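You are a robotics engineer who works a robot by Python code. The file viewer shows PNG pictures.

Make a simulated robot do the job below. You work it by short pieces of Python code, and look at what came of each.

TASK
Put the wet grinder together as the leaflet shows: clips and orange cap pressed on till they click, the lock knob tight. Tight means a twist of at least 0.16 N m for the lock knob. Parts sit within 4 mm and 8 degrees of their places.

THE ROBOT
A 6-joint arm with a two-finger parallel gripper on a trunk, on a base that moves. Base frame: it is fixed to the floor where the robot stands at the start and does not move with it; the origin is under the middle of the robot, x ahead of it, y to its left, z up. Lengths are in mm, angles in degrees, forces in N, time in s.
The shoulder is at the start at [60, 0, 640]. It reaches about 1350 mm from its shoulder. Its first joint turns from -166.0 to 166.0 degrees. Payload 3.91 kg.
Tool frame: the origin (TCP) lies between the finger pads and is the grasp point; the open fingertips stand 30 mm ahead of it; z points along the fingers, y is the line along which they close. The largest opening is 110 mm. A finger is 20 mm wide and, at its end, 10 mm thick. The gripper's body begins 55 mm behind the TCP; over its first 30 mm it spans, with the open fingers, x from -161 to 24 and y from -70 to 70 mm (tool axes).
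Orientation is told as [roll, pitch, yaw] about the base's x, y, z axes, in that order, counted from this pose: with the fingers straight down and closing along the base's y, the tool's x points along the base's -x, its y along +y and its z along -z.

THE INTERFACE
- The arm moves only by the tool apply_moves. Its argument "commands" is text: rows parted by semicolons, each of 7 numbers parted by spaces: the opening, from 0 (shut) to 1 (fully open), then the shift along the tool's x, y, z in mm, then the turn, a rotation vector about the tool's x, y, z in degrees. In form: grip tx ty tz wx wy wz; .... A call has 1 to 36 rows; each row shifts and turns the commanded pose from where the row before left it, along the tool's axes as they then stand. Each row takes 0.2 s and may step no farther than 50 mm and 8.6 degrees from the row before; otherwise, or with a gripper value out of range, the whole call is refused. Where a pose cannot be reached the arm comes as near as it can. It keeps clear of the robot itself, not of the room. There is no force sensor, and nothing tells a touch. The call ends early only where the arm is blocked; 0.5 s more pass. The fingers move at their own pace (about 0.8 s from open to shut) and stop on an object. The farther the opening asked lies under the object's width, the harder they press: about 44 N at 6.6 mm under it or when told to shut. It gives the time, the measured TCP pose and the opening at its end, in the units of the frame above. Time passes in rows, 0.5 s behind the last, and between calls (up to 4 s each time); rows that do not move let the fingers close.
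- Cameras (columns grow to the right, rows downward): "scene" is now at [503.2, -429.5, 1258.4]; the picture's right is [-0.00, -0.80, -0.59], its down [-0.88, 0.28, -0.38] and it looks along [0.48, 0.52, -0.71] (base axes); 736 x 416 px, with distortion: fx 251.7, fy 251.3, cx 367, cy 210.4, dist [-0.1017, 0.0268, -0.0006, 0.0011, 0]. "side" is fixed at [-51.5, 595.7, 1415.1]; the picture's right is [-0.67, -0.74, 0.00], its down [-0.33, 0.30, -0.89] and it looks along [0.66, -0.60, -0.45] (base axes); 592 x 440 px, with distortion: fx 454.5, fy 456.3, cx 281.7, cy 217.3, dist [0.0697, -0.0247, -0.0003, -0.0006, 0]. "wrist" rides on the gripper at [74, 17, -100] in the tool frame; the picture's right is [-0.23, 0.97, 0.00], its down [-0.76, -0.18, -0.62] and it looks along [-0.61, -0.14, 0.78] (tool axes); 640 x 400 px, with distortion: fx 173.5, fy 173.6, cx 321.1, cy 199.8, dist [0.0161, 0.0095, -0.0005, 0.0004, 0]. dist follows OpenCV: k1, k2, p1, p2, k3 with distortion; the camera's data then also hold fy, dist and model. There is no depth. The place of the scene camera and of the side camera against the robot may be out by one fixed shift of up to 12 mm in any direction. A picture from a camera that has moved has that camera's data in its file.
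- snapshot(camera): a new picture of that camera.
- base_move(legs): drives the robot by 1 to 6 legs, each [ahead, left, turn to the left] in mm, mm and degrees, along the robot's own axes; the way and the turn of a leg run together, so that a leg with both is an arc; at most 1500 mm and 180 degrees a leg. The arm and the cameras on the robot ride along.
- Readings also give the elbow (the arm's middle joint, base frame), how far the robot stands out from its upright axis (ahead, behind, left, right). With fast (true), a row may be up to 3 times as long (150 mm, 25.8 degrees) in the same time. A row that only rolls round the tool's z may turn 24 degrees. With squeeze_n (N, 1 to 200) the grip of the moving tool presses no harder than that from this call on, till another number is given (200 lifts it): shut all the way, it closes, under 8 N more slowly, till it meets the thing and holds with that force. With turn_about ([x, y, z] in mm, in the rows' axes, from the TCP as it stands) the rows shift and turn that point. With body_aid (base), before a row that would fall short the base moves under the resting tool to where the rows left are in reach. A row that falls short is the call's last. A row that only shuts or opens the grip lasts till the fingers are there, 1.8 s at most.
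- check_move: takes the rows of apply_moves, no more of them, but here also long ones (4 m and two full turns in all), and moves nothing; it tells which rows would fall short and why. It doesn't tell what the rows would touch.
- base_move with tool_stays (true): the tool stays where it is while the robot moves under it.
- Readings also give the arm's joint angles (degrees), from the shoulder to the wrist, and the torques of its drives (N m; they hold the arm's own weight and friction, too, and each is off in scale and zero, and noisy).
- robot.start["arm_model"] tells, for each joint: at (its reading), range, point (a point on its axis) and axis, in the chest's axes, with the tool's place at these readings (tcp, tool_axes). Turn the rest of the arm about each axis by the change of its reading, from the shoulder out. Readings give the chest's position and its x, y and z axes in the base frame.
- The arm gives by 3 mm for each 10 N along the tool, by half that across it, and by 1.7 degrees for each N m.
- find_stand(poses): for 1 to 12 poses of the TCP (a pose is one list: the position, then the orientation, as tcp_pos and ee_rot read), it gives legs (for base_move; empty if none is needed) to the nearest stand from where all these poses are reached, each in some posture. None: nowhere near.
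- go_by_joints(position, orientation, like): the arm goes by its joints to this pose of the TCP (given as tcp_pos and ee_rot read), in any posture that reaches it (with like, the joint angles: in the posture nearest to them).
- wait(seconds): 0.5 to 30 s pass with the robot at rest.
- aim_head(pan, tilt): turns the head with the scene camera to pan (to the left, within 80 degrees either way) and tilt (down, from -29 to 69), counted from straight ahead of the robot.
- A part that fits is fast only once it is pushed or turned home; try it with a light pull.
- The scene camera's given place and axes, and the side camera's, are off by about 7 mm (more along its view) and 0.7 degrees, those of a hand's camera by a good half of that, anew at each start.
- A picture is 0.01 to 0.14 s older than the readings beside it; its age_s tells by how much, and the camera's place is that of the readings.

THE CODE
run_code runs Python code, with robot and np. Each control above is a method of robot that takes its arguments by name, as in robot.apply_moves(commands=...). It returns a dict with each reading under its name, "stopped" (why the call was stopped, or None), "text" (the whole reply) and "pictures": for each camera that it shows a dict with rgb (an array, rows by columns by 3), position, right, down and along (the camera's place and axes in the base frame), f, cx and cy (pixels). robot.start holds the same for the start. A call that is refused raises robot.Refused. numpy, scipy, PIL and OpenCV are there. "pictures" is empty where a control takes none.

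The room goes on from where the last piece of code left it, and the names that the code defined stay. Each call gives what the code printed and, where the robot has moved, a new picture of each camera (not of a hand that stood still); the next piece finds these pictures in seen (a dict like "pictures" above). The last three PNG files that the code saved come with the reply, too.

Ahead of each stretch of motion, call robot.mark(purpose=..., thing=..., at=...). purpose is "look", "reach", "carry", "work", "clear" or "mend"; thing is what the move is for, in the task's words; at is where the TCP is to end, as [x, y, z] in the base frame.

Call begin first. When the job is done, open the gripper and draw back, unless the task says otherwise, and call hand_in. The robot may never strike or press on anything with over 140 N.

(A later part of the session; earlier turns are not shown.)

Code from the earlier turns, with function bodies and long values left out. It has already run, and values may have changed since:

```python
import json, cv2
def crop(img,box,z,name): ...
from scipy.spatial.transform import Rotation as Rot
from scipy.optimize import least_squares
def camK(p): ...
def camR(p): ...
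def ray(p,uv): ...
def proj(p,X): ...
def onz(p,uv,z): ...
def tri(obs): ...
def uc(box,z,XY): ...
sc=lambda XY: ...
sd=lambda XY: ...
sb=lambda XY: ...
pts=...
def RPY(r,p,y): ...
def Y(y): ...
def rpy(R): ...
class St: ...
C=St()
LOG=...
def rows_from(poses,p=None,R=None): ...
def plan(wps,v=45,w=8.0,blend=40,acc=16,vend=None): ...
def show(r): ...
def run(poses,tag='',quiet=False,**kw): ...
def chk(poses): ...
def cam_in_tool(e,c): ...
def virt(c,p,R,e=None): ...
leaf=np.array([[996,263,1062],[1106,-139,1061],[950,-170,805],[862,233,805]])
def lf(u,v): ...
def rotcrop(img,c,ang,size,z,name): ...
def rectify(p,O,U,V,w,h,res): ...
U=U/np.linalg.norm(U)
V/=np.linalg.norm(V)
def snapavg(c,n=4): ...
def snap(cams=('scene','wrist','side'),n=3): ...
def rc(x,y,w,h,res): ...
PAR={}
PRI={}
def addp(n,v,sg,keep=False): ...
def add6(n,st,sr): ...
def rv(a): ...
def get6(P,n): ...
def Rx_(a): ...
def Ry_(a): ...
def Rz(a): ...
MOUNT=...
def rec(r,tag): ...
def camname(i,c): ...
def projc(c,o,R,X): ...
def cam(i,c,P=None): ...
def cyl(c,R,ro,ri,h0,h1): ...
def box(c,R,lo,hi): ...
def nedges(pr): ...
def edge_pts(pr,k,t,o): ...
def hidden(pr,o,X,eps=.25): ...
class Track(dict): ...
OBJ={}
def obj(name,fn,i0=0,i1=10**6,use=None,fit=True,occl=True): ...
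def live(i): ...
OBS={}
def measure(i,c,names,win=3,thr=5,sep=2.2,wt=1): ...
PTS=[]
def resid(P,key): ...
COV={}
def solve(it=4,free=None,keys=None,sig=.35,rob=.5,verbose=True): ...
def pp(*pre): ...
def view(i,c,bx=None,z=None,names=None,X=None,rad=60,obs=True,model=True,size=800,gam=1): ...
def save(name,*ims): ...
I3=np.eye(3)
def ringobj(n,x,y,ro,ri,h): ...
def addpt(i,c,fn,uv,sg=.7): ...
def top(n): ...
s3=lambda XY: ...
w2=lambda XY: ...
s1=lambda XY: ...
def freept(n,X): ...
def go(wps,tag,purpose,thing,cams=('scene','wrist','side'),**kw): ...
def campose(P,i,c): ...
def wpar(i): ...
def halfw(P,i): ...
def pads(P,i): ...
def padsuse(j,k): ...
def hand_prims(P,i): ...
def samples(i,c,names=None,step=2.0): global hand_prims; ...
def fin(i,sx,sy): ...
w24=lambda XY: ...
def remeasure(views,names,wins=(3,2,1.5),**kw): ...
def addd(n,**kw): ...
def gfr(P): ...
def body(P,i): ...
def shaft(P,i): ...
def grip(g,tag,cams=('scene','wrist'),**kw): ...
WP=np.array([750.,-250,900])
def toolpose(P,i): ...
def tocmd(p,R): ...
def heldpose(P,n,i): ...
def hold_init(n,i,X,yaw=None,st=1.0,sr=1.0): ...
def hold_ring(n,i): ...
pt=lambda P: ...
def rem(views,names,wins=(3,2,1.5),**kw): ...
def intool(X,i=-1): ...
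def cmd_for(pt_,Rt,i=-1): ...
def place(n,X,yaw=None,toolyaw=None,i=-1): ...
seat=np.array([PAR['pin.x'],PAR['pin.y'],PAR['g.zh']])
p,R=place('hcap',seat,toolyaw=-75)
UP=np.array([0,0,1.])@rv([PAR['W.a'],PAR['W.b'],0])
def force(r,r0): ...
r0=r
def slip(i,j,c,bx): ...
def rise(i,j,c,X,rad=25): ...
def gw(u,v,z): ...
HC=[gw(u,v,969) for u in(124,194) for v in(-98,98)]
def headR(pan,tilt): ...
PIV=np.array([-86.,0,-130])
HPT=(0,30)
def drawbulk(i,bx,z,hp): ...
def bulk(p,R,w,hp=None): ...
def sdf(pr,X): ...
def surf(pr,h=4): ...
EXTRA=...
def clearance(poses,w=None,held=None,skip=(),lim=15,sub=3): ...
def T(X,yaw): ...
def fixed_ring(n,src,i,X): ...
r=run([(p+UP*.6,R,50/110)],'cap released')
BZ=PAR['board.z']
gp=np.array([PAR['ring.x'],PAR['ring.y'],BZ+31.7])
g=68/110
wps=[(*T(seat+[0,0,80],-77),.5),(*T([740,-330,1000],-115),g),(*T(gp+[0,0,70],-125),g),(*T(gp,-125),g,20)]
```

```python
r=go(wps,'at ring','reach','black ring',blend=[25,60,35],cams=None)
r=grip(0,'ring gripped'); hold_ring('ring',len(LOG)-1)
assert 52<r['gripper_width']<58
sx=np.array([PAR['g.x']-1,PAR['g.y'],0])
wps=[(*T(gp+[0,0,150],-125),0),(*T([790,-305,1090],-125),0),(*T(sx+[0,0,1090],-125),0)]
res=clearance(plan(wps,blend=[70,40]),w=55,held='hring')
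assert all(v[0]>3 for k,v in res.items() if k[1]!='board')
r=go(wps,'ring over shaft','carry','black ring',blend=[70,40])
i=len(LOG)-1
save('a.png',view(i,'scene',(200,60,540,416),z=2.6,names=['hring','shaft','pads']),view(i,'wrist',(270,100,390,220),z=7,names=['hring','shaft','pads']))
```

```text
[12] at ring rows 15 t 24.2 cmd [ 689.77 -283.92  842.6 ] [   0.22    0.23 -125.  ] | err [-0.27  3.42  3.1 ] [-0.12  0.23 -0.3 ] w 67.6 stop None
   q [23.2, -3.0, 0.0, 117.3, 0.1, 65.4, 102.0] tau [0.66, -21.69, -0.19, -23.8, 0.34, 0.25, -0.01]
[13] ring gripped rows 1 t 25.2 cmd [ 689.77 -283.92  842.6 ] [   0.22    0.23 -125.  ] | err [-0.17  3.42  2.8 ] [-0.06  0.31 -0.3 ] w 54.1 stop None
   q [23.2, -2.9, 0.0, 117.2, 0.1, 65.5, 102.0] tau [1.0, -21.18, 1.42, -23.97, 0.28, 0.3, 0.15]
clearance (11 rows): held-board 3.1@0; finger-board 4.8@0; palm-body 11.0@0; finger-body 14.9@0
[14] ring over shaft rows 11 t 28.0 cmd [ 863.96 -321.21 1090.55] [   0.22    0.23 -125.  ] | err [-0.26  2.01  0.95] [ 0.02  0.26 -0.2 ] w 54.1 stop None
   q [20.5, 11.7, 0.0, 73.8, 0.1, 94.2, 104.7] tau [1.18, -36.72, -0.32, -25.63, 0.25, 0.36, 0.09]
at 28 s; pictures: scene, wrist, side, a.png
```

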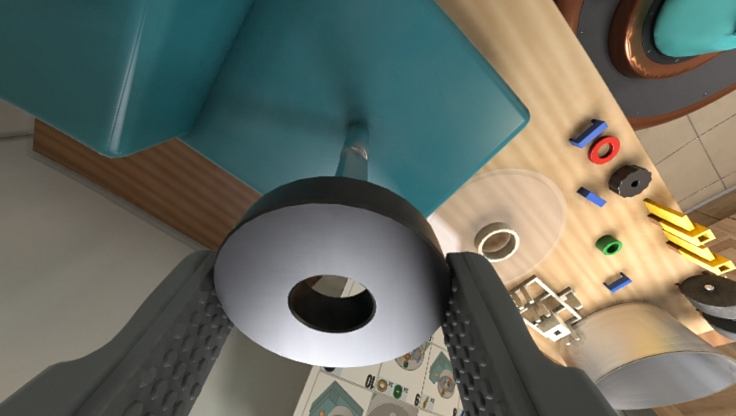

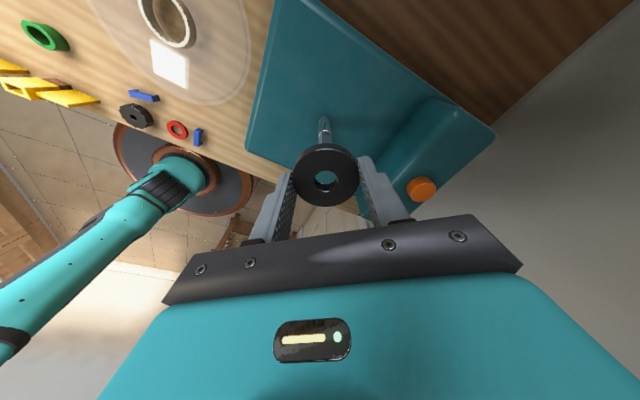

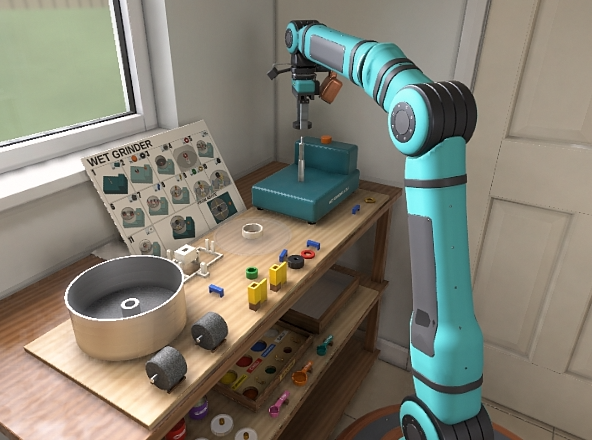

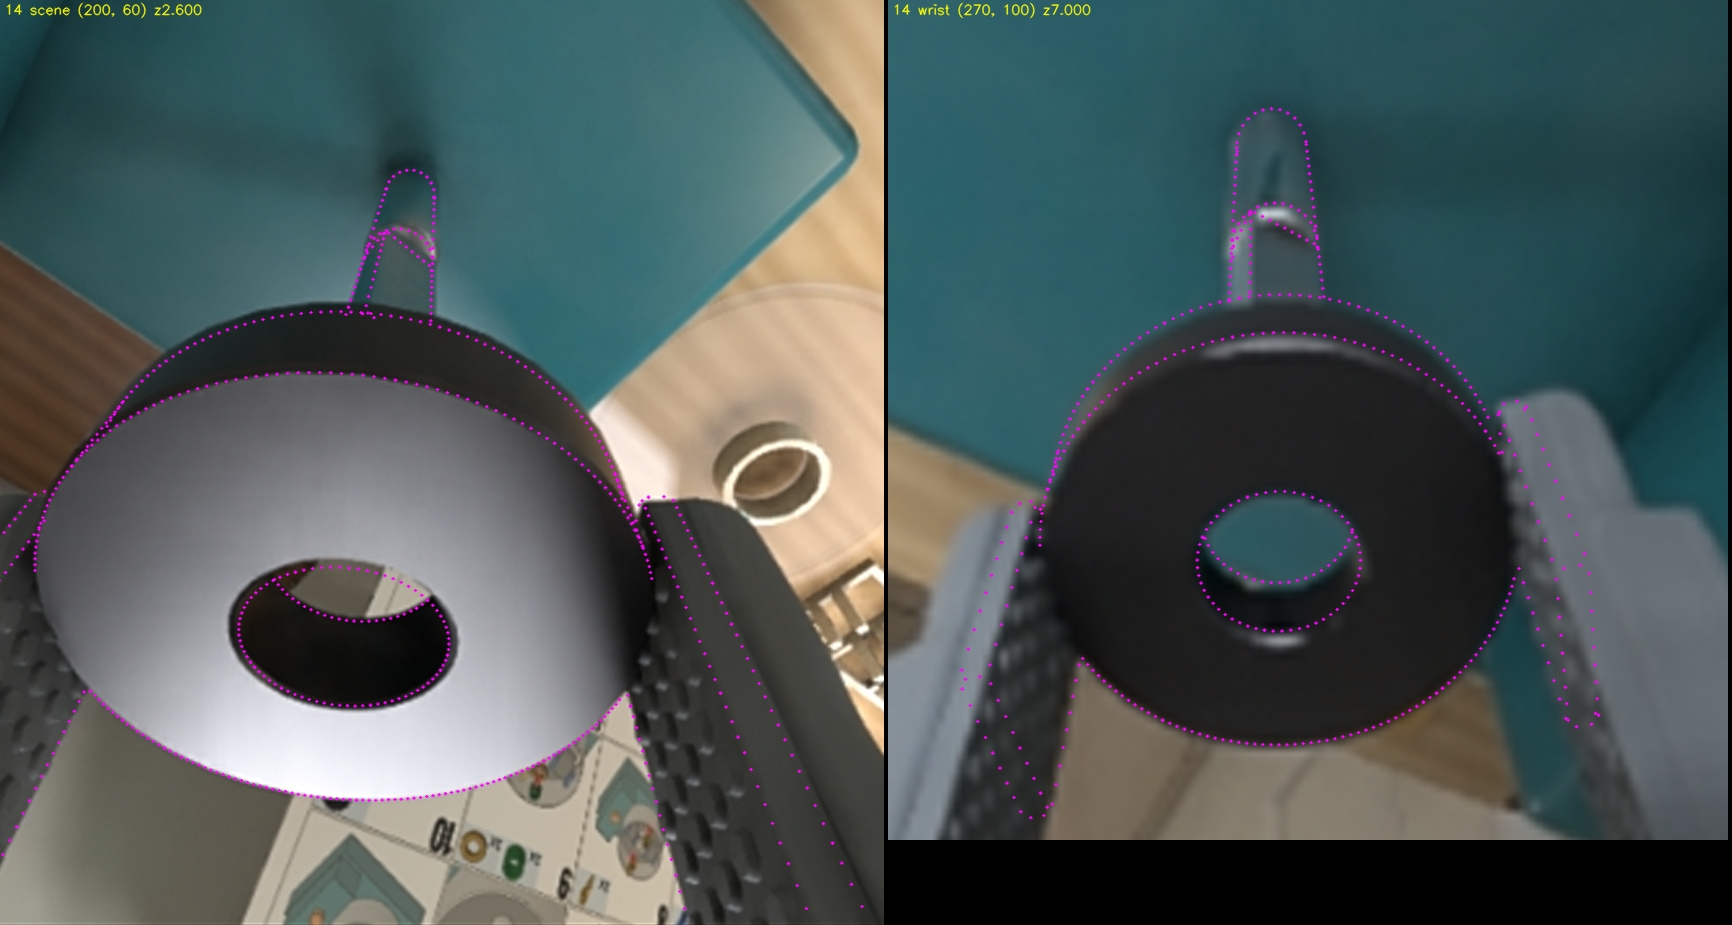

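```python
def ring2(P,n,c,R): 
    h=P[n+'.h']; return [cyl(c,R,P[n+'.ro'],P[n+'.ri'],0,h*.5),cyl(c,R,P[n+'.ro']+P[n+'.do'],P[n+'.ri']+P[n+'.di'],h*.5,h)]
use2=lambda j,k:(j==0 and k in(2,3,4,5)) or (j==1 and k in(0,1))
def upgrade(n):
    addd(n,do=(0,.5),di=(0,.5)); o=OBJ[n]; o['fn']=lambda P,i:ring2(P,n,[P[n+'.x'],P[n+'.y'],P['board.z']],I3); o['use']=use2
    for k in [k for k in OBS if k[2]==n]:
        for x in OBS[k]:
            if x['k'] in(0,1): x['j']=1
for n in('ring','gold','red','green'): upgrade(n)
def hold_ring(n,i):
    OBJ[n]['i1']=i-1; hold_init('h'+n,i,[PAR[n+'.x'],PAR[n+'.y'],PAR['board.z']])
    obj('h'+n,lambda P,k:ring2(P,n,*heldpose(P,'h'+n,k)),i0=i,use=use2)
hold_ring('ring',13)
rem([(14,'scene'),(14,'wrist')],['hring','pads','red','green','lidr'],wins=(4,2.5,1.5),sep=1.5)
rem([(13,'scene'),(13,'wrist')],['hring','pads'],wins=(2.5,1.5),sep=1.5)
rem([(14,'scene'),(14,'wrist'),(4,'wrist'),(7,'scene'),(8,'scene'),(1,'scene'),(0,'scene'),(0,'side')],['shaft'],wins=(3,2,1.5),thr=3)
pp('board','W','wrist','scn','sh','e4','e7','e13','e14','fin','hring','ring','g','s')
save('a.png',view(14,'scene',(200,60,540,416),z=2.6,names=['hring','shaft','pads']),view(14,'wrist',(270,100,390,220),z=7,names=['hring','shaft','pads']))
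save('b.png',view(14,'scene',(320,105,390,190),z=9,names=['shaft']),view(7,'scene',(335,340,395,416),z=9,names=['shaft']),view(8,'scene',(335,340,395,416),z=7,names=['shaft']))
save('c.png',view(14,'side',(280,100,325,190),z=10,names=['shaft','hring']),view(4,'wrist',(520,100,640,190),z=8,names=['shaft']))
```

```text
n 3723 median |r| 0.22 step 0.13
n 4240 median |r| 0.22 step 0.13
n 4647 median |r| 0.20 step 0.05
board z=811.43(0.55)
W a=-0.11(0.08) b=0.40(0.10)
wrist x=1.50(0.26) y=-2.62(0.10) z=0.35(0.41) a=0.39(0.03) b=0.18(0.08) c=-0.23(0.04)
scn x=4.59(1.04) y=1.32(1.05) z=1.25(1.09) a=0.27(0.14) b=-0.18(0.13) c=-0.20(0.13)
sh x=-2.75(0.09) y=3.05(0.03) z=-3.54(0.29)
e4 x=0.24(0.43) y=-0.08(0.41) z=0.28(0.45) a=-0.05(0.09) b=0.08(0.10) c=0.07(0.08) w=-0.01(0.10)
e7 x=0.73(0.50) y=0.27(0.59) z=0.11(0.63) a=-0.01(0.13) b=0.05(0.11) c=-0.11(0.12) w=-0.00(0.11)
e13 x=0.00(0.80) y=0.00(0.80) z=0.00(0.80) a=0.04(0.14) b=0.05(0.14) c=0.01(0.14) w=-0.02(0.10)
e14 x=-0.63(0.46) y=0.03(0.47) z=-0.38(0.59) a=0.03(0.09) b=0.05(0.09) c=-0.20(0.08) w=0.05(0.10)
fin w=9.73(0.03) o=0.75(0.12) z=30.03(0.27)
hring x=-0.84(0.06) y=-0.00(0.03) z=31.82(0.28) a=-0.02(0.12) b=0.61(0.12) c=0.00(-1.00)
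ring x=689.44(0.43) y=-284.03(0.40) ro=27.88(0.07) ri=9.73(0.08) h=10.88(0.08) do=-0.09(0.05) di=-0.11(0.08)
g x=864.72(0.42) y=-321.36(0.44) yaw=-73.54(0.95) ztop=888.97(0.68) u0=-108.00(-1.00) u1=200.00(-1.00) hw=110.00(-1.00) zb=822.00(-1.00) h0=122.00(-1.00) h1=196.00(-1.00) hh=100.00(-1.00) zh=970.41(1.21)
s r=8.03(0.06) z1=959.22(0.91) a=6.86(0.09) b=4.99(0.16) z2=1009.11(0.83) rt=3.86(0.43) z3=1028.74(1.30)
at 28 s; pictures: a.png, b.png, c.png
```

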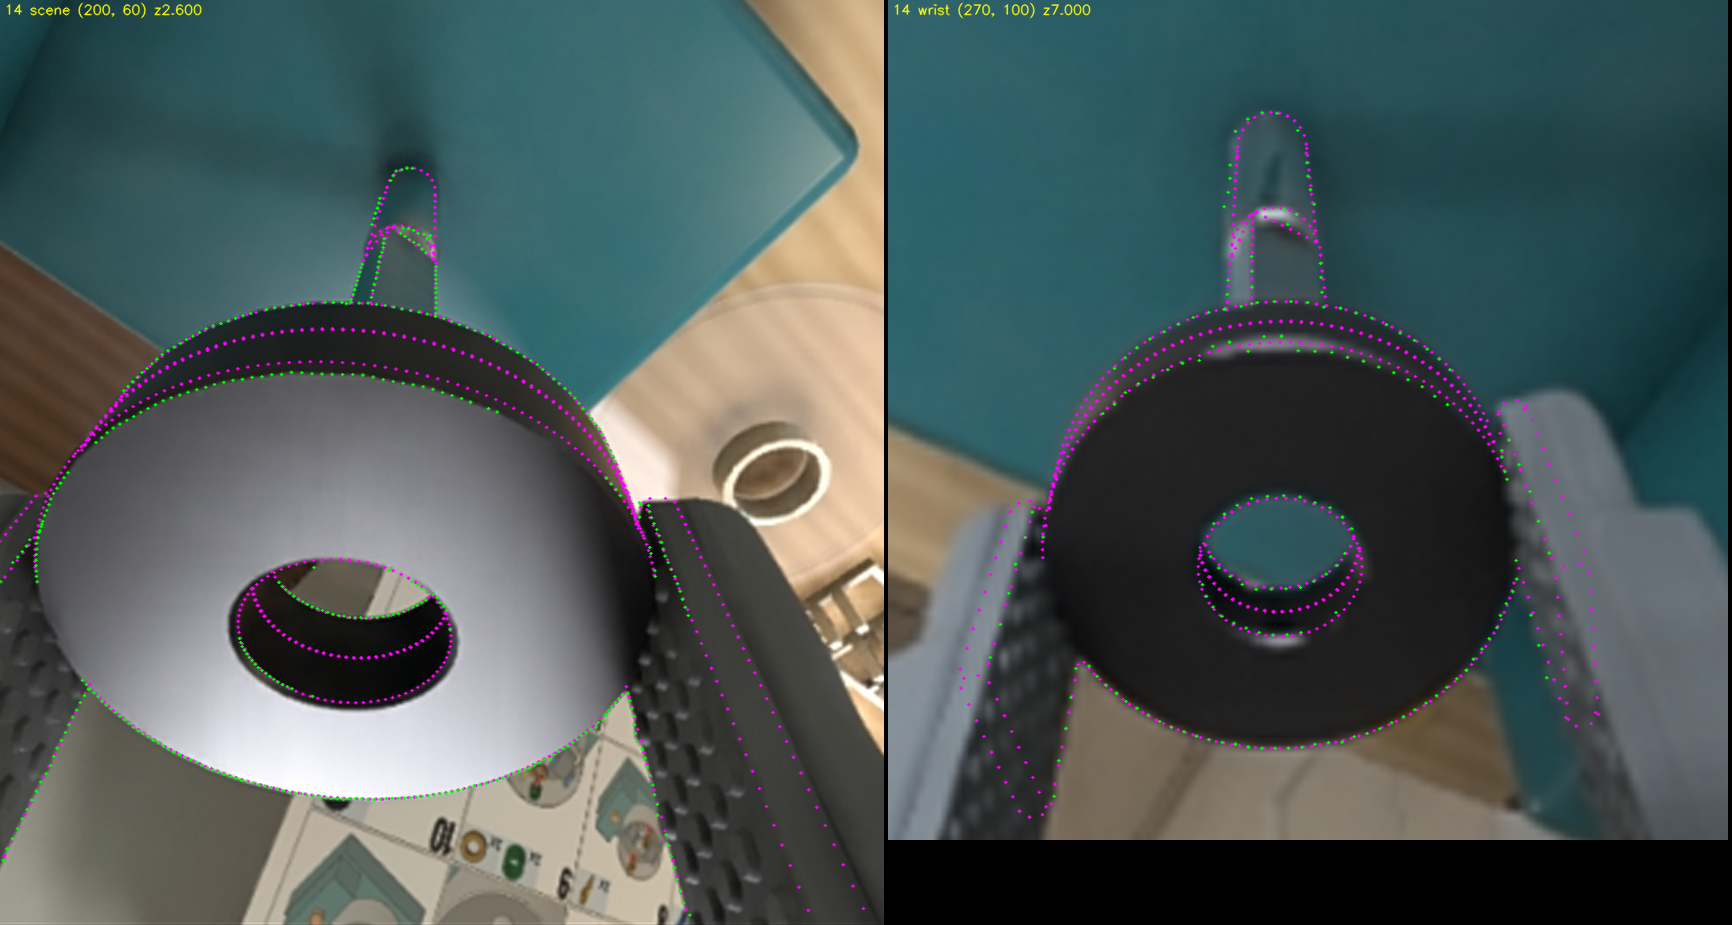

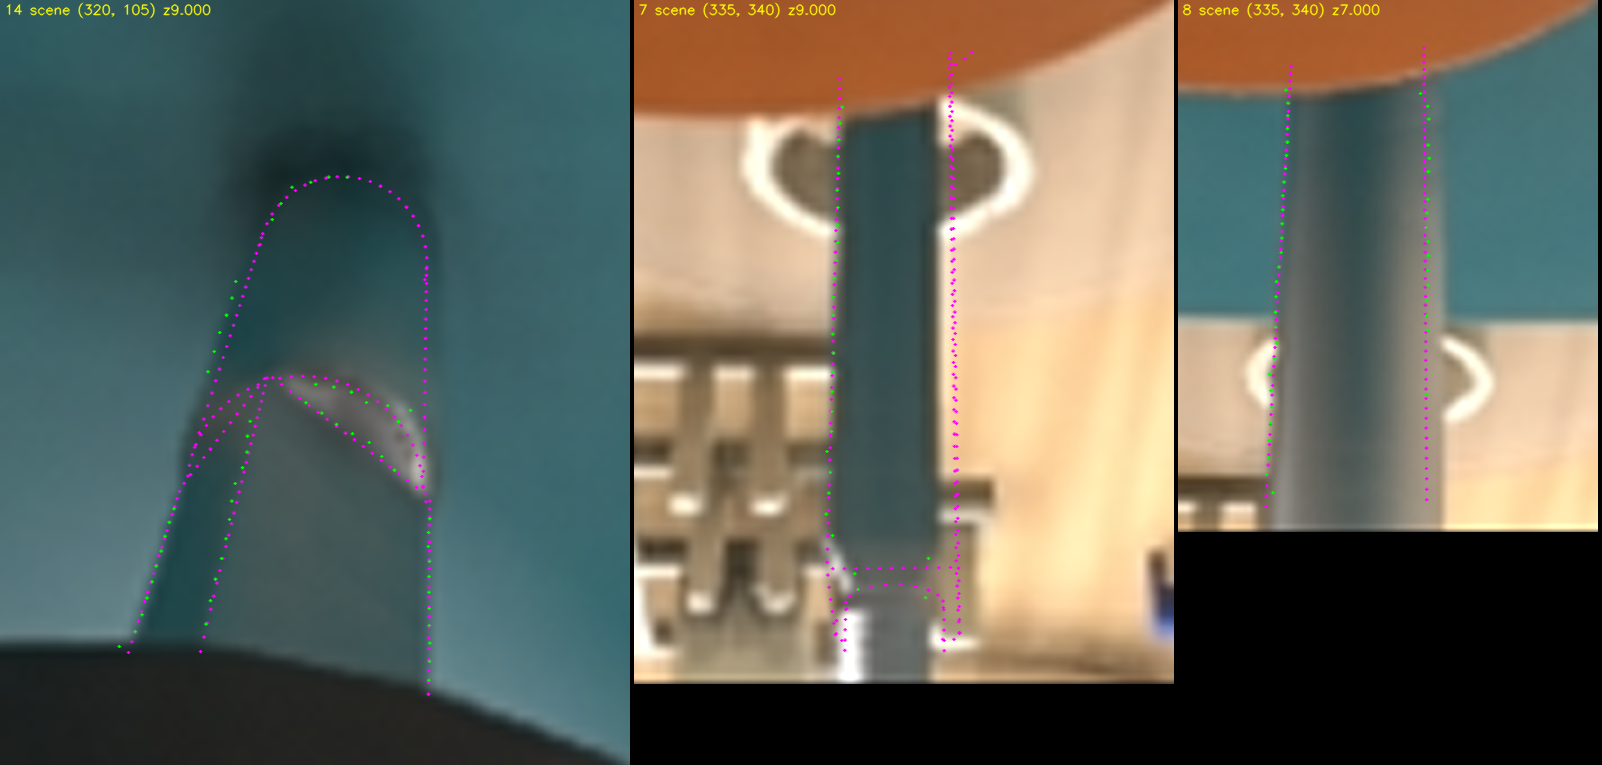

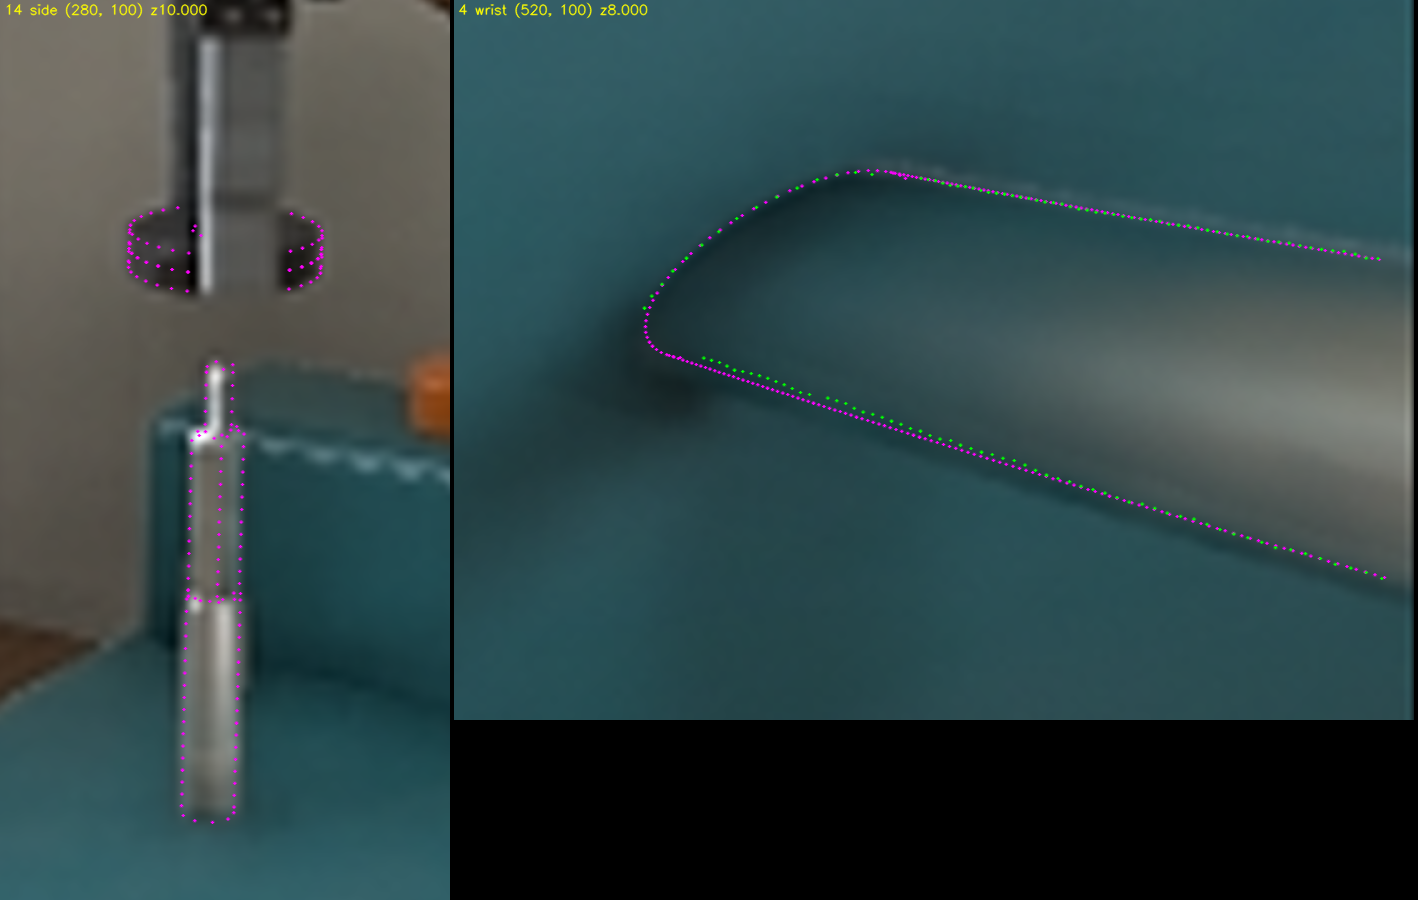

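```python
for k in [k for k in OBS if k[2]=='shaft' and k[0] in(0,1,4)]: OBS.pop(k)
addp('s.b',4.1,.1);addp('s.r',8.8,.3);addp('s.rt',3,.2)
rem([(14,'scene'),(14,'wrist'),(7,'scene'),(8,'scene')],['shaft'],wins=(2,1.2),thr=3,sep=1.2); pp('g','s')
sx=np.array([PAR['g.x'],PAR['g.y'],0])
p,R=place('hring',sx+[0,0,1012],toolyaw=-125)
r=go([(p,R,0)],'ring at tip','carry','black ring',v=22,acc=10); i=len(LOG)-1
save('a.png',view(i,'scene',(260,220,400,360),z=6,names=['hring','shaft']),view(i,'wrist',(305,155,345,200),z=16,names=['hring','shaft']))
save('b.png',view(i,'scene',(260,220,400,360),z=6,model=False),view(i,'wrist',(305,155,345,200),z=16,model=False))
```

```text
n 4436 median |r| 0.20 step 0.16
g x=864.35(0.43) y=-321.83(0.53) yaw=-75.28(0.75) ztop=889.03(2.21) u0=-108.00(-1.00) u1=200.00(-1.00) hw=110.00(-1.00) zb=822.00(-1.00) h0=122.00(-1.00) h1=196.00(-1.00) hh=100.00(-1.00) zh=970.56(1.22)
s r=8.92(0.07) z1=960.13(0.81) a=7.07(0.08) b=4.23(0.08) z2=1009.00(0.84) rt=3.19(0.15) z3=1028.00(4.00)
[15] ring at tip rows 5 t 29.7 cmd [ 864.15 -321.46 1044.54] [   0.28    0.33 -124.82] | err [1.25 2.06 0.76] [-0.03  0.36 -0.38] w 54.1 stop None
   q [20.6, 11.3, 0.0, 79.1, 0.1, 89.3, 104.7] tau [1.39, -36.59, 0.49, -25.09, 0.41, 0.06, 0.02]
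at 30 s; pictures: scene, wrist, side, a.png, b.png
```

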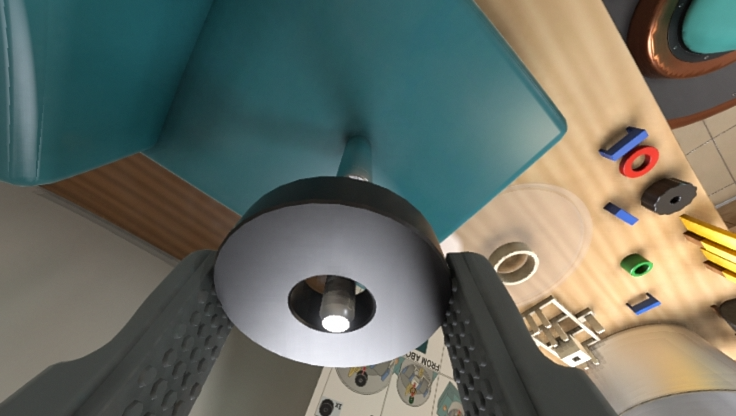

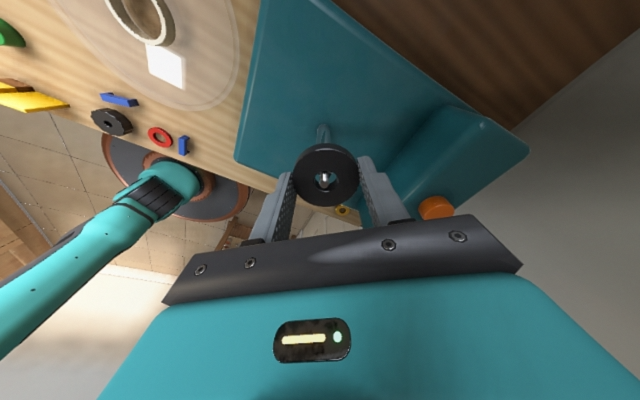

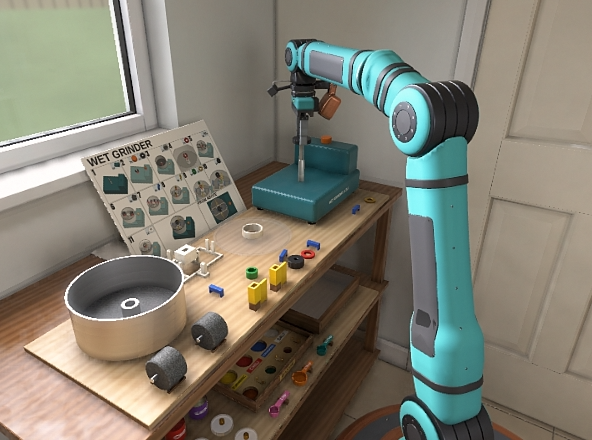

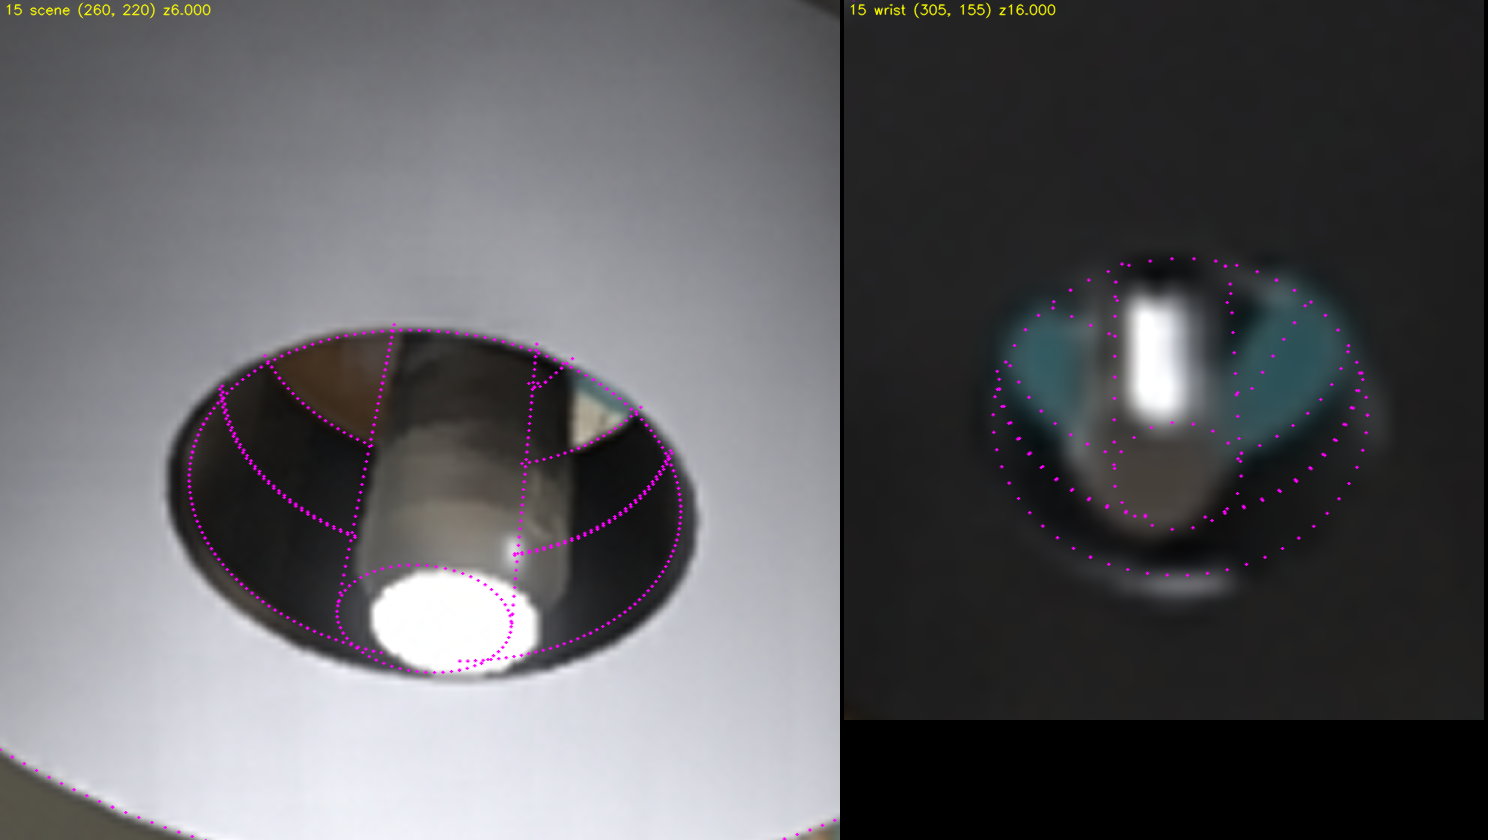

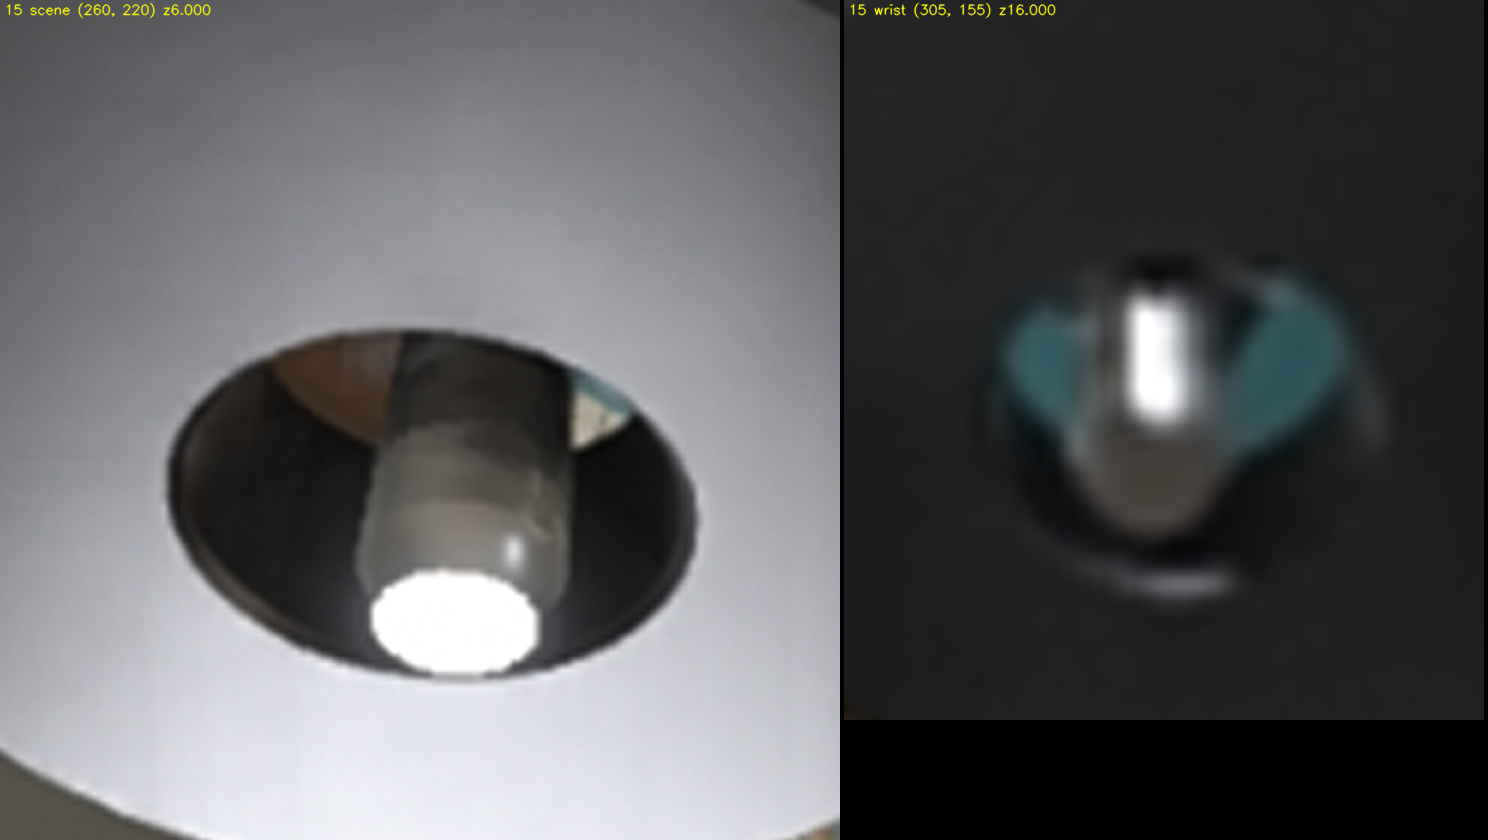

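```python
addp('s.rt',4,.15); addp('s.rtt',3,.3)
def shaft(P,i):
    c,R=gfr(P); return [cyl(c,R,P['s.r'],0,P['g.ztop'],P['s.z1']),box(c,R,[-P['s.a'],-P['s.b'],P['s.z1']],[P['s.a'],P['s.b'],P['s.z2']]),cyl(c,R,P['s.rt'],0,P['s.z2'],P['s.z3']-3),cyl(c,R,P['s.rtt'],0,P['s.z3']-3,P['s.z3'])]
obj('shaft',shaft,use=lambda j,k:j<2 or (j==2 and k in(4,5)) or (j==3 and k==0))
tip=lambda P:[P['g.x'],P['g.y'],P['s.z3']]
addpt(15,'scene',tip,uc((260,220),6,(455,622)),.2); addpt(15,'wrist',tip,uc((305,155),16,(1156-844,481)),.25)
for k in [k for k in OBS if k[2]=='shaft' and k[0] in(7,8)]: OBS.pop(k)
rem([(15,'scene'),(15,'wrist')],['hring','pads','red','green','lidr'],wins=(3,1.5),sep=1.5)
rem([(15,'scene'),(15,'wrist'),(14,'scene'),(14,'wrist'),(7,'scene'),(8,'scene')],['shaft'],wins=(2,1.2),thr=3,sep=1.2)
pp('W','e7','e14','e15','g','s','hring'); print(intool(tip(PAR)))
save('a.png',view(15,'scene',(260,100,420,360),z=3.5,names=['hring','shaft']),view(14,'scene',(320,105,390,190),z=9,names=['shaft']),view(7,'scene',(335,340,395,416),z=6,names=['shaft']))
```

```text
n 5188 median |r| 0.20 step 0.16
n 5439 median |r| 0.20 step 0.15
W a=-0.11(0.08) b=0.35(0.08)
e7 x=-0.27(0.45) y=0.07(0.59) z=-0.11(0.49) a=0.01(0.12) b=-0.05(0.11) c=0.08(0.11) w=-0.00(0.10)
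e14 x=-0.60(0.41) y=0.61(0.44) z=-0.12(0.47) a=-0.01(0.07) b=0.03(0.08) c=-0.12(0.07) w=0.04(0.10)
e15 x=0.51(0.37) y=-0.27(0.41) z=0.06(0.41) a=-0.04(0.07) b=0.15(0.07) c=-0.33(0.07) w=0.03(0.10)
g x=864.00(0.37) y=-321.34(0.43) yaw=-75.13(0.66) ztop=888.19(1.46) u0=-108.00(-1.00) u1=200.00(-1.00) hw=110.00(-1.00) zb=822.00(-1.00) h0=122.00(-1.00) h1=196.00(-1.00) hh=100.00(-1.00) zh=970.48(1.14)
s r=8.95(0.05) z1=960.40(0.55) a=7.02(0.07) b=4.30(0.07) z2=1008.07(0.51) rt=3.92(0.03) z3=1028.07(0.48) rtt=3.08(0.04)
hring x=-0.85(0.06) y=0.01(0.02) z=31.81(0.28) a=0.06(0.09) b=0.64(0.10) c=0.00(-1.00)
[-0.77 -1.32 15.96]
at 30 s; pictures: a.png
```

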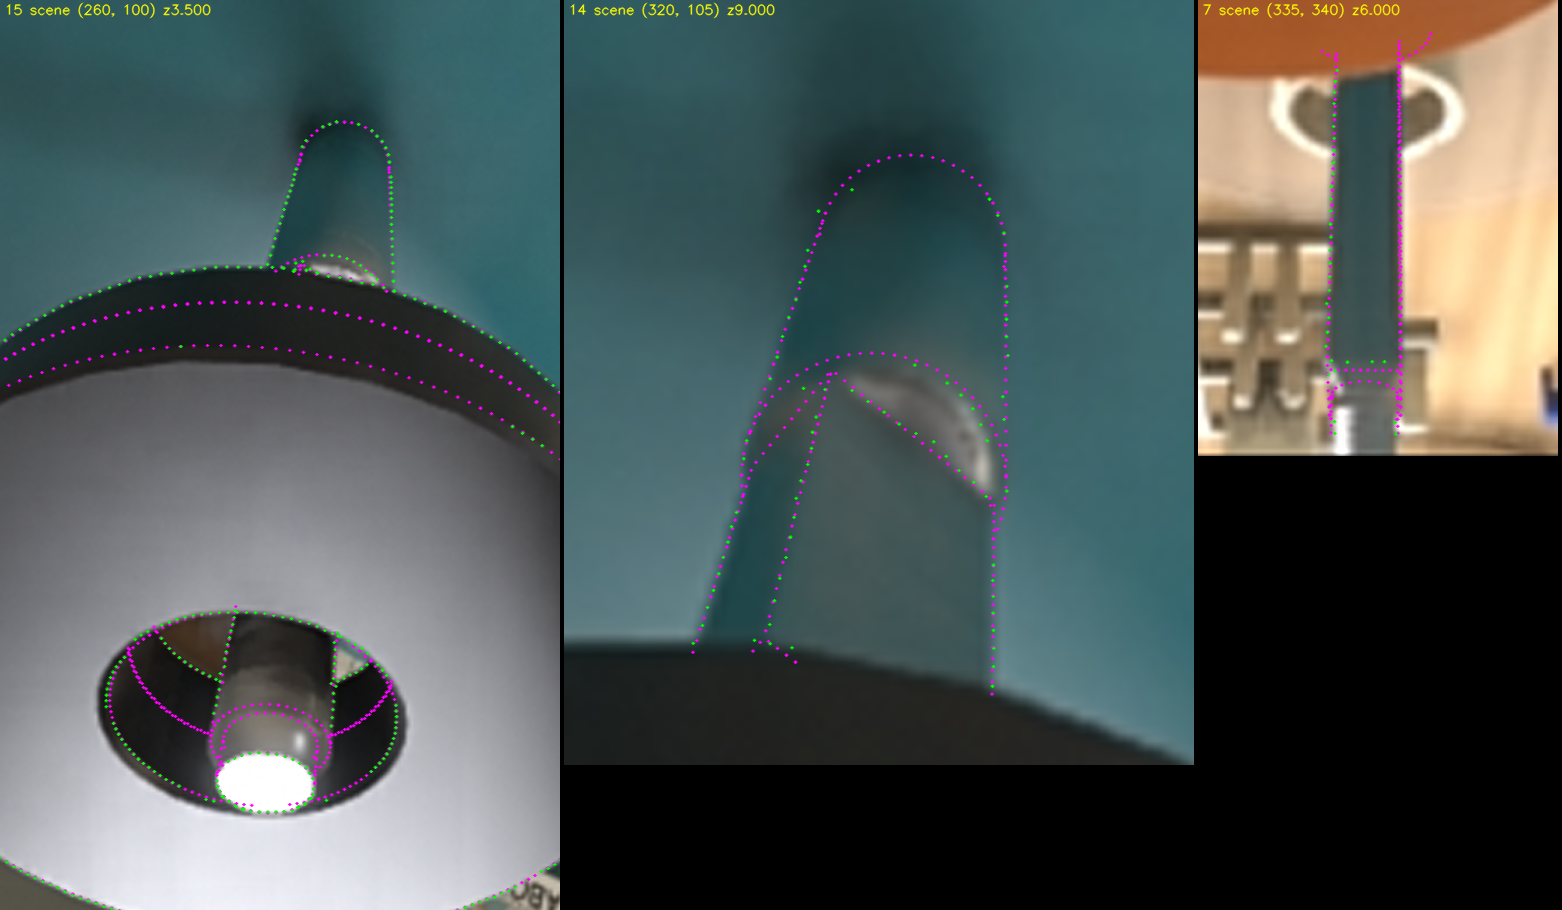

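```python
for k in 'xyz': addp('off.'+k,{'x':0,'y':2,'z':1.6}[k],1)
for k in 'abc': addp('off.'+k,0,.2)
RD=[]
_resid=resid
def resid(P,key):
    if key[0]=='rd':
        i=key[1]; p,R=toolpose(P,i); r=LOG[i]['r']; M=R@RPY(*r['ee_rot']).T
        w=np.degrees([M[2,1]-M[1,2],M[0,2]-M[2,0],M[1,0]-M[0,1]])/2
        return np.r_[(p+[P['off.x'],P['off.y'],P['off.z']]-r['tcp_pos'])/.6,(w+[P['off.a'],P['off.b'],P['off.c']])/.13]
    return _resid(P,key)
def solve(it=4,free=None,keys=None,sig=.35,rob=.5,verbose=True):
    keys=keys if keys is not None else list(OBS)+[('pt',a) for a in range(len(PTS))]
    keys=keys+[('rd',i) for i in sorted({k[0] if k[0]!='pt' else PTS[k[1]][0] for k in keys}) if i>1]
    dep={}
    for k in keys:
        T_=Track(PAR); resid(T_,k); dep[k]=[n for n in T_.used if PRI[n][1]>0 and (free is None or free(n))]
    names=sorted({n for k in keys for n in dep[k]}); ix={n:a for a,n in enumerate(names)}; keys=[k for k in keys if dep[k]]; JJ={}
    for itn in range(it):
        A=np.diag([1/PRI[n][1]**2 for n in names]); b=np.array([(PRI[n][0]-PAR[n])/PRI[n][1]**2 for n in names]); al=[]
        for k in keys:
            r=resid(PAR,k)
            if k not in JJ or itn%3==0:
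                J=np.zeros((len(r),len(dep[k])))
                for a,n in enumerate(dep[k]):
                    v=PAR[n];PAR[n]=v+.01;J[:,a]=(resid(PAR,k)-r)/.01;PAR[n]=v
                JJ[k]=J
            J=JJ[k]
            if k[0]=='rd': w=np.ones(6)
            elif k[0]=='pt': w=np.full(2,1/PTS[k[1]][4]**2)/np.sqrt(1+(r/(3*PTS[k[1]][4]))**2)
            else: w=(np.concatenate([x['w'] for x in OBS[k]])/sig)**2/(1+(r/rob)**2); al.append(r)
            I=[ix[n] for n in dep[k]]; A[np.ix_(I,I)]+=J.T@(J*w[:,None]); b[I]-=J.T@(w*r)
        d=np.linalg.solve(A,b)
        for n,x in zip(names,d): PAR[n]+=x
    for n,x in zip(names,np.sqrt(np.diag(np.linalg.inv(A)))): COV[n]=x
    if verbose and al: al=np.concatenate(al); print('n',len(al),'median |r| %.2f'%np.median(np.abs(al)),'step %.2f'%np.abs(d).max())
solve(3); pp('W','off','e4','e6','e7','e14','e15','board'); print(PAR['g.x'],PAR['g.y'])
for i in (4,6,7,14,15): print(i,resid(PAR,('rd',i))*[.6,.6,.6,.13,.13,.13])
def shift_to(n,X,i=-1):
    """commanded position that takes held thing n's origin to X, with the orientation as it is"""
    i=i%len(LOG); c,_=heldpose(PAR,n,i); return LOG[i]['p']+rv([PAR['W.a'],PAR['W.b'],0]).T@(np.array(X)-c)
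sx=np.array([PAR['g.x'],PAR['g.y'],0]); r0=r
p1=shift_to('hring',sx+[0,0,1009]);p2=shift_to('hring',sx+[0,0,965]);p3=shift_to('hring',sx+[0,0,947.5])
r=go([(p1,C.R,0,6),(p2,C.R,0,20),(p3,C.R,0,9)],'ring down','carry','black ring',v=20,acc=10,blend=[1,5]); force(r,r0); i=len(LOG)-1
save('a.png',view(i,'scene',(200,100,480,416),z=3,names=['hring','shaft']),view(i,'side',(275,100,345,190),z=9,model=False))
```

```text
n 5439 median |r| 0.19 step 0.04
W a=-0.03(0.06) b=0.32(0.07)
off x=-0.21(0.34) y=2.08(0.34) z=1.69(0.34) a=0.16(0.06) b=-0.09(0.07) c=-0.02(0.06)
e4 x=0.18(0.36) y=-0.20(0.35) z=0.30(0.36) a=0.00(0.07) b=-0.03(0.08) c=0.09(0.06) w=-0.00(0.10)
e6 x=0.67(0.35) y=-0.03(0.36) z=-0.32(0.37) a=0.07(0.10) b=-0.02(0.09) c=0.13(0.10) w=0.00(0.10)
e7 x=-0.42(0.38) y=0.03(0.45) z=-0.04(0.42) a=0.11(0.09) b=0.01(0.09) c=0.13(0.08) w=0.01(0.10)
e14 x=-0.77(0.36) y=0.55(0.37) z=-0.08(0.39) a=-0.04(0.06) b=0.01(0.07) c=-0.17(0.05) w=0.04(0.10)
e15 x=0.38(0.33) y=-0.35(0.35) z=0.07(0.36) a=-0.07(0.06) b=0.14(0.07) c=-0.38(0.05) w=0.03(0.10)
board z=811.33(0.43)
863.8106764171059 -321.59454850185296
4 [ 0.72  0.09 -0.04 -0.14  0.04 -0.13]
6 [-0.81 -0.38 -0.3  -0.14 -0.08 -0.09]
7 [ 0.42  0.01 -0.32 -0.1  -0.05 -0.09]
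14 [ 0.35  0.74  0.05  0.06 -0.01  0.01]
15 [-0.26 -0.25  0.39  0.09  0.02 -0.02]
[16] ring down rows 6 t 31.2 cmd [ 863.49 -320.59  979.85] [   0.28    0.33 -124.82] | err [1.81 1.69 0.15] [-0.03  0.36  0.12] w 54.1 stop None
   q [20.5, 11.2, 0.0, 86.1, 0.1, 82.5, 104.2] tau [1.28, -37.11, 0.27, -25.33, 0.29, 0.12, 0.1]
   force up: elbow -0.4 N, shoulder -0.7 N
at 31 s; pictures: scene, wrist, side, a.png
```

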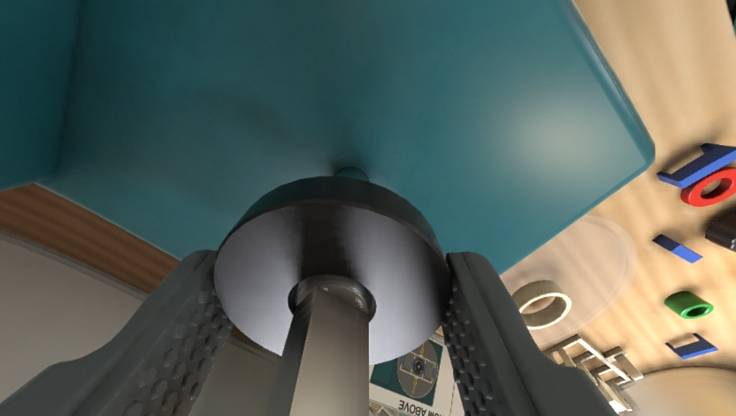

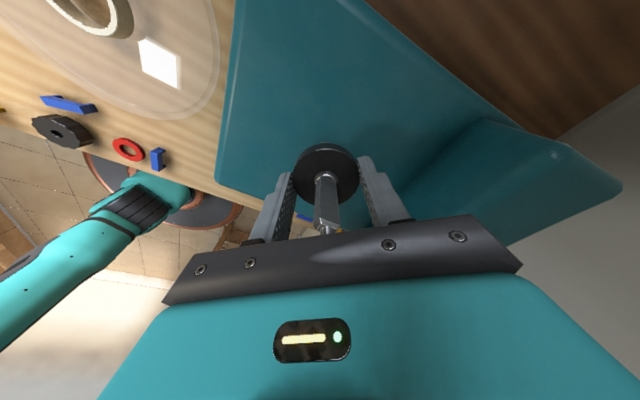

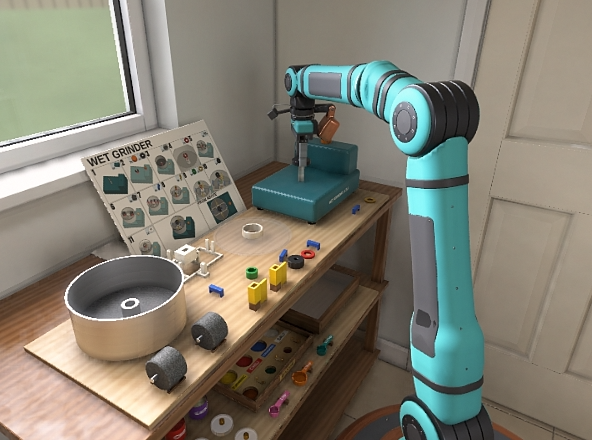

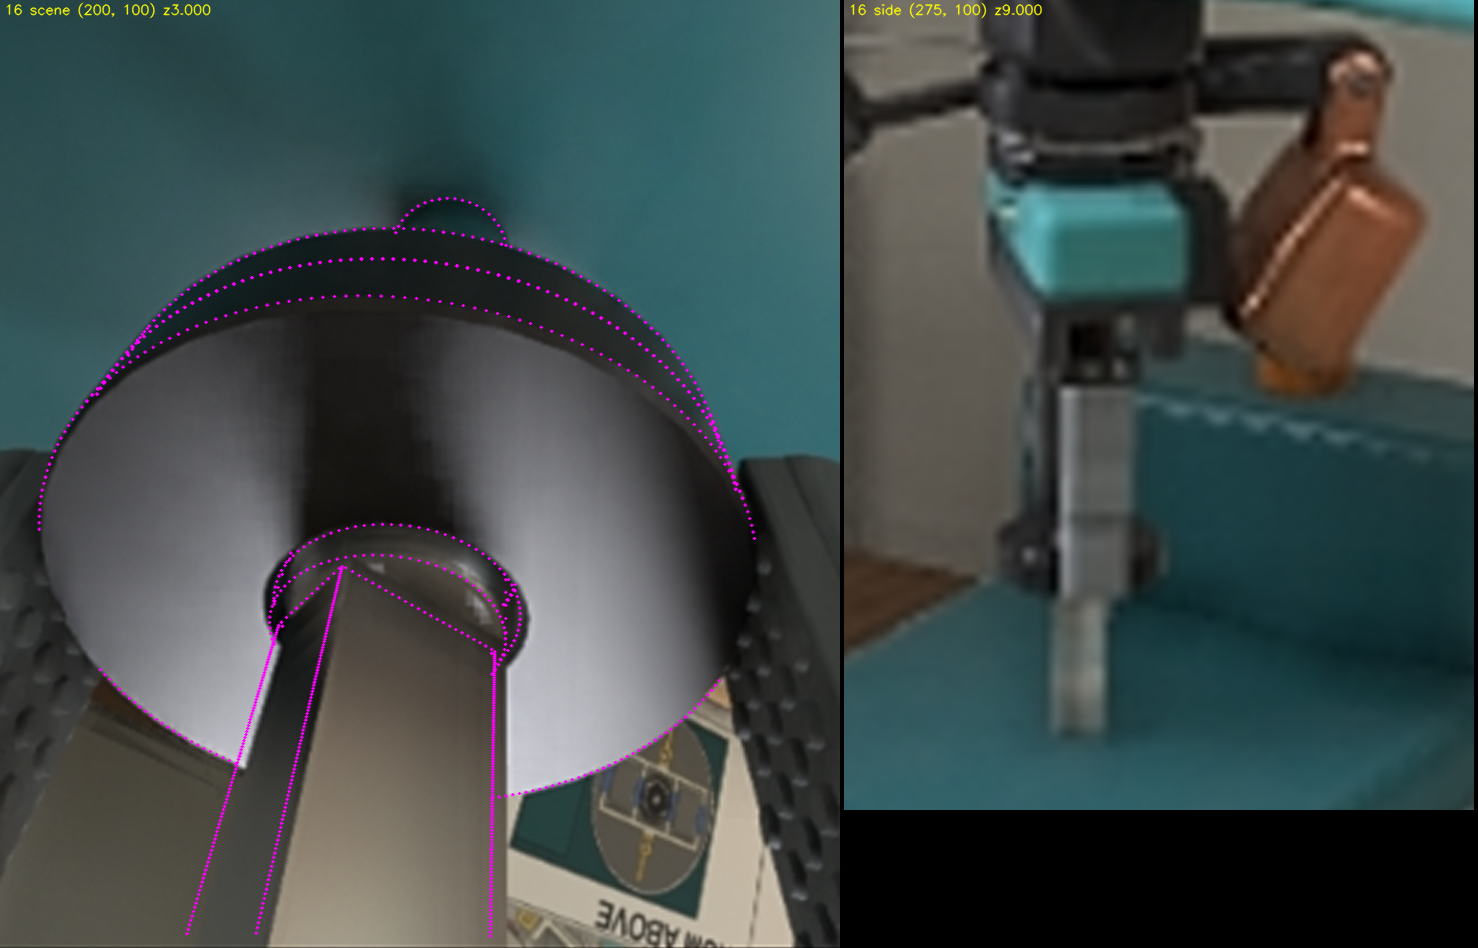

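```python
robot.mark(purpose='clear',thing='black ring',at=C.p.tolist())
r=grip(66/110,'ring released',cams=('scene','wrist','side')); i=len(LOG)-1
OBJ['hring']['i1']=i-1; fixed_ring('fring','ring',i,sx+[0,0,889.3])
rem([(16,'scene'),(17,'scene'),(17,'wrist')],['shaft','pads','fring','red','green'],wins=(5,3,1.5),thr=4,sep=1.5); pp('g','s','fring','e16','e17')
print(tri([(cam(0,'scene'),pts['drumtube'][0]),(cam(0,'side'),pts['drumtube'][1])]))
addd('drum',x=(682,6),y=(324,6),R=(102,5),H=(97,6),ro=(19,3),ri=(10.3,1),ht=(50,5),hf=(10,5),t=(2,1))
def drum_prims(P,c,R): return [cyl(c,R,P['drum.R'],P['drum.R']-P['drum.t'],0,P['drum.H']),cyl(c,R,P['drum.ro'],P['drum.ri'],P['drum.hf'],P['drum.ht']),cyl(c,R,P['drum.R']-P['drum.t'],P['drum.ri'],0,P['drum.hf'])]
duse=lambda j,k:j<2 or k==0
obj('drum',lambda P,i:drum_prims(P,[P['drum.x'],P['drum.y'],P['board.z']],I3),use=duse)
save('a.png',view(17,'scene',(200,60,480,416),z=2.5,names=['fring','shaft']),view(17,'wrist',(270,90,390,240),z=6,names=['fring','shaft']))
save('b.png',view(0,'side',(55,245,200,370),z=6,names=['drum']),view(0,'scene',(205,230,295,325),z=7,names=['drum']))
```

```text
[17] ring released rows 1 t 31.8 cmd [ 863.49 -320.59  979.85] [   0.28    0.33 -124.82] | err [ 1.91  1.29 -0.35] [0.03 0.44 0.12] w 65.9 stop None
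   q [20.5, 11.2, 0.0, 86.1, 0.2, 82.5, 104.2] tau [1.48, -35.65, 0.16, -24.87, 0.31, 0.26, 0.0]
n 7234 median |r| 0.18 step 0.08
g x=863.64(0.27) y=-321.64(0.29) yaw=-74.94(0.23) ztop=889.17(0.64) u0=-108.00(-1.00) u1=200.00(-1.00) hw=110.00(-1.00) zb=822.00(-1.00) h0=122.00(-1.00) h1=196.00(-1.00) hh=100.00(-1.00) zh=970.19(1.09)
s r=8.95(0.03) z1=960.44(0.39) a=7.04(0.03) b=4.43(0.04) z2=1007.67(0.41) rt=3.92(0.03) z3=1027.84(0.41) rtt=3.08(0.04)
fring x=863.84(0.28) y=-321.23(0.30) z=891.19(0.41)
e16 x=0.75(0.27) y=0.00(0.28) z=-0.25(0.30) a=-0.01(0.06) b=0.16(0.06) c=0.07(0.05) w=0.01(0.09)
e17 x=0.83(0.27) y=-0.30(0.28) z=-0.29(0.29) a=0.00(0.06) b=0.11(0.06) c=0.11(0.05) w=0.11(0.09)
(array([683.94, 323.68, 859.17]), array([0.49, 0.49]))
at 32 s; pictures: scene, wrist, side, a.png, b.png
```

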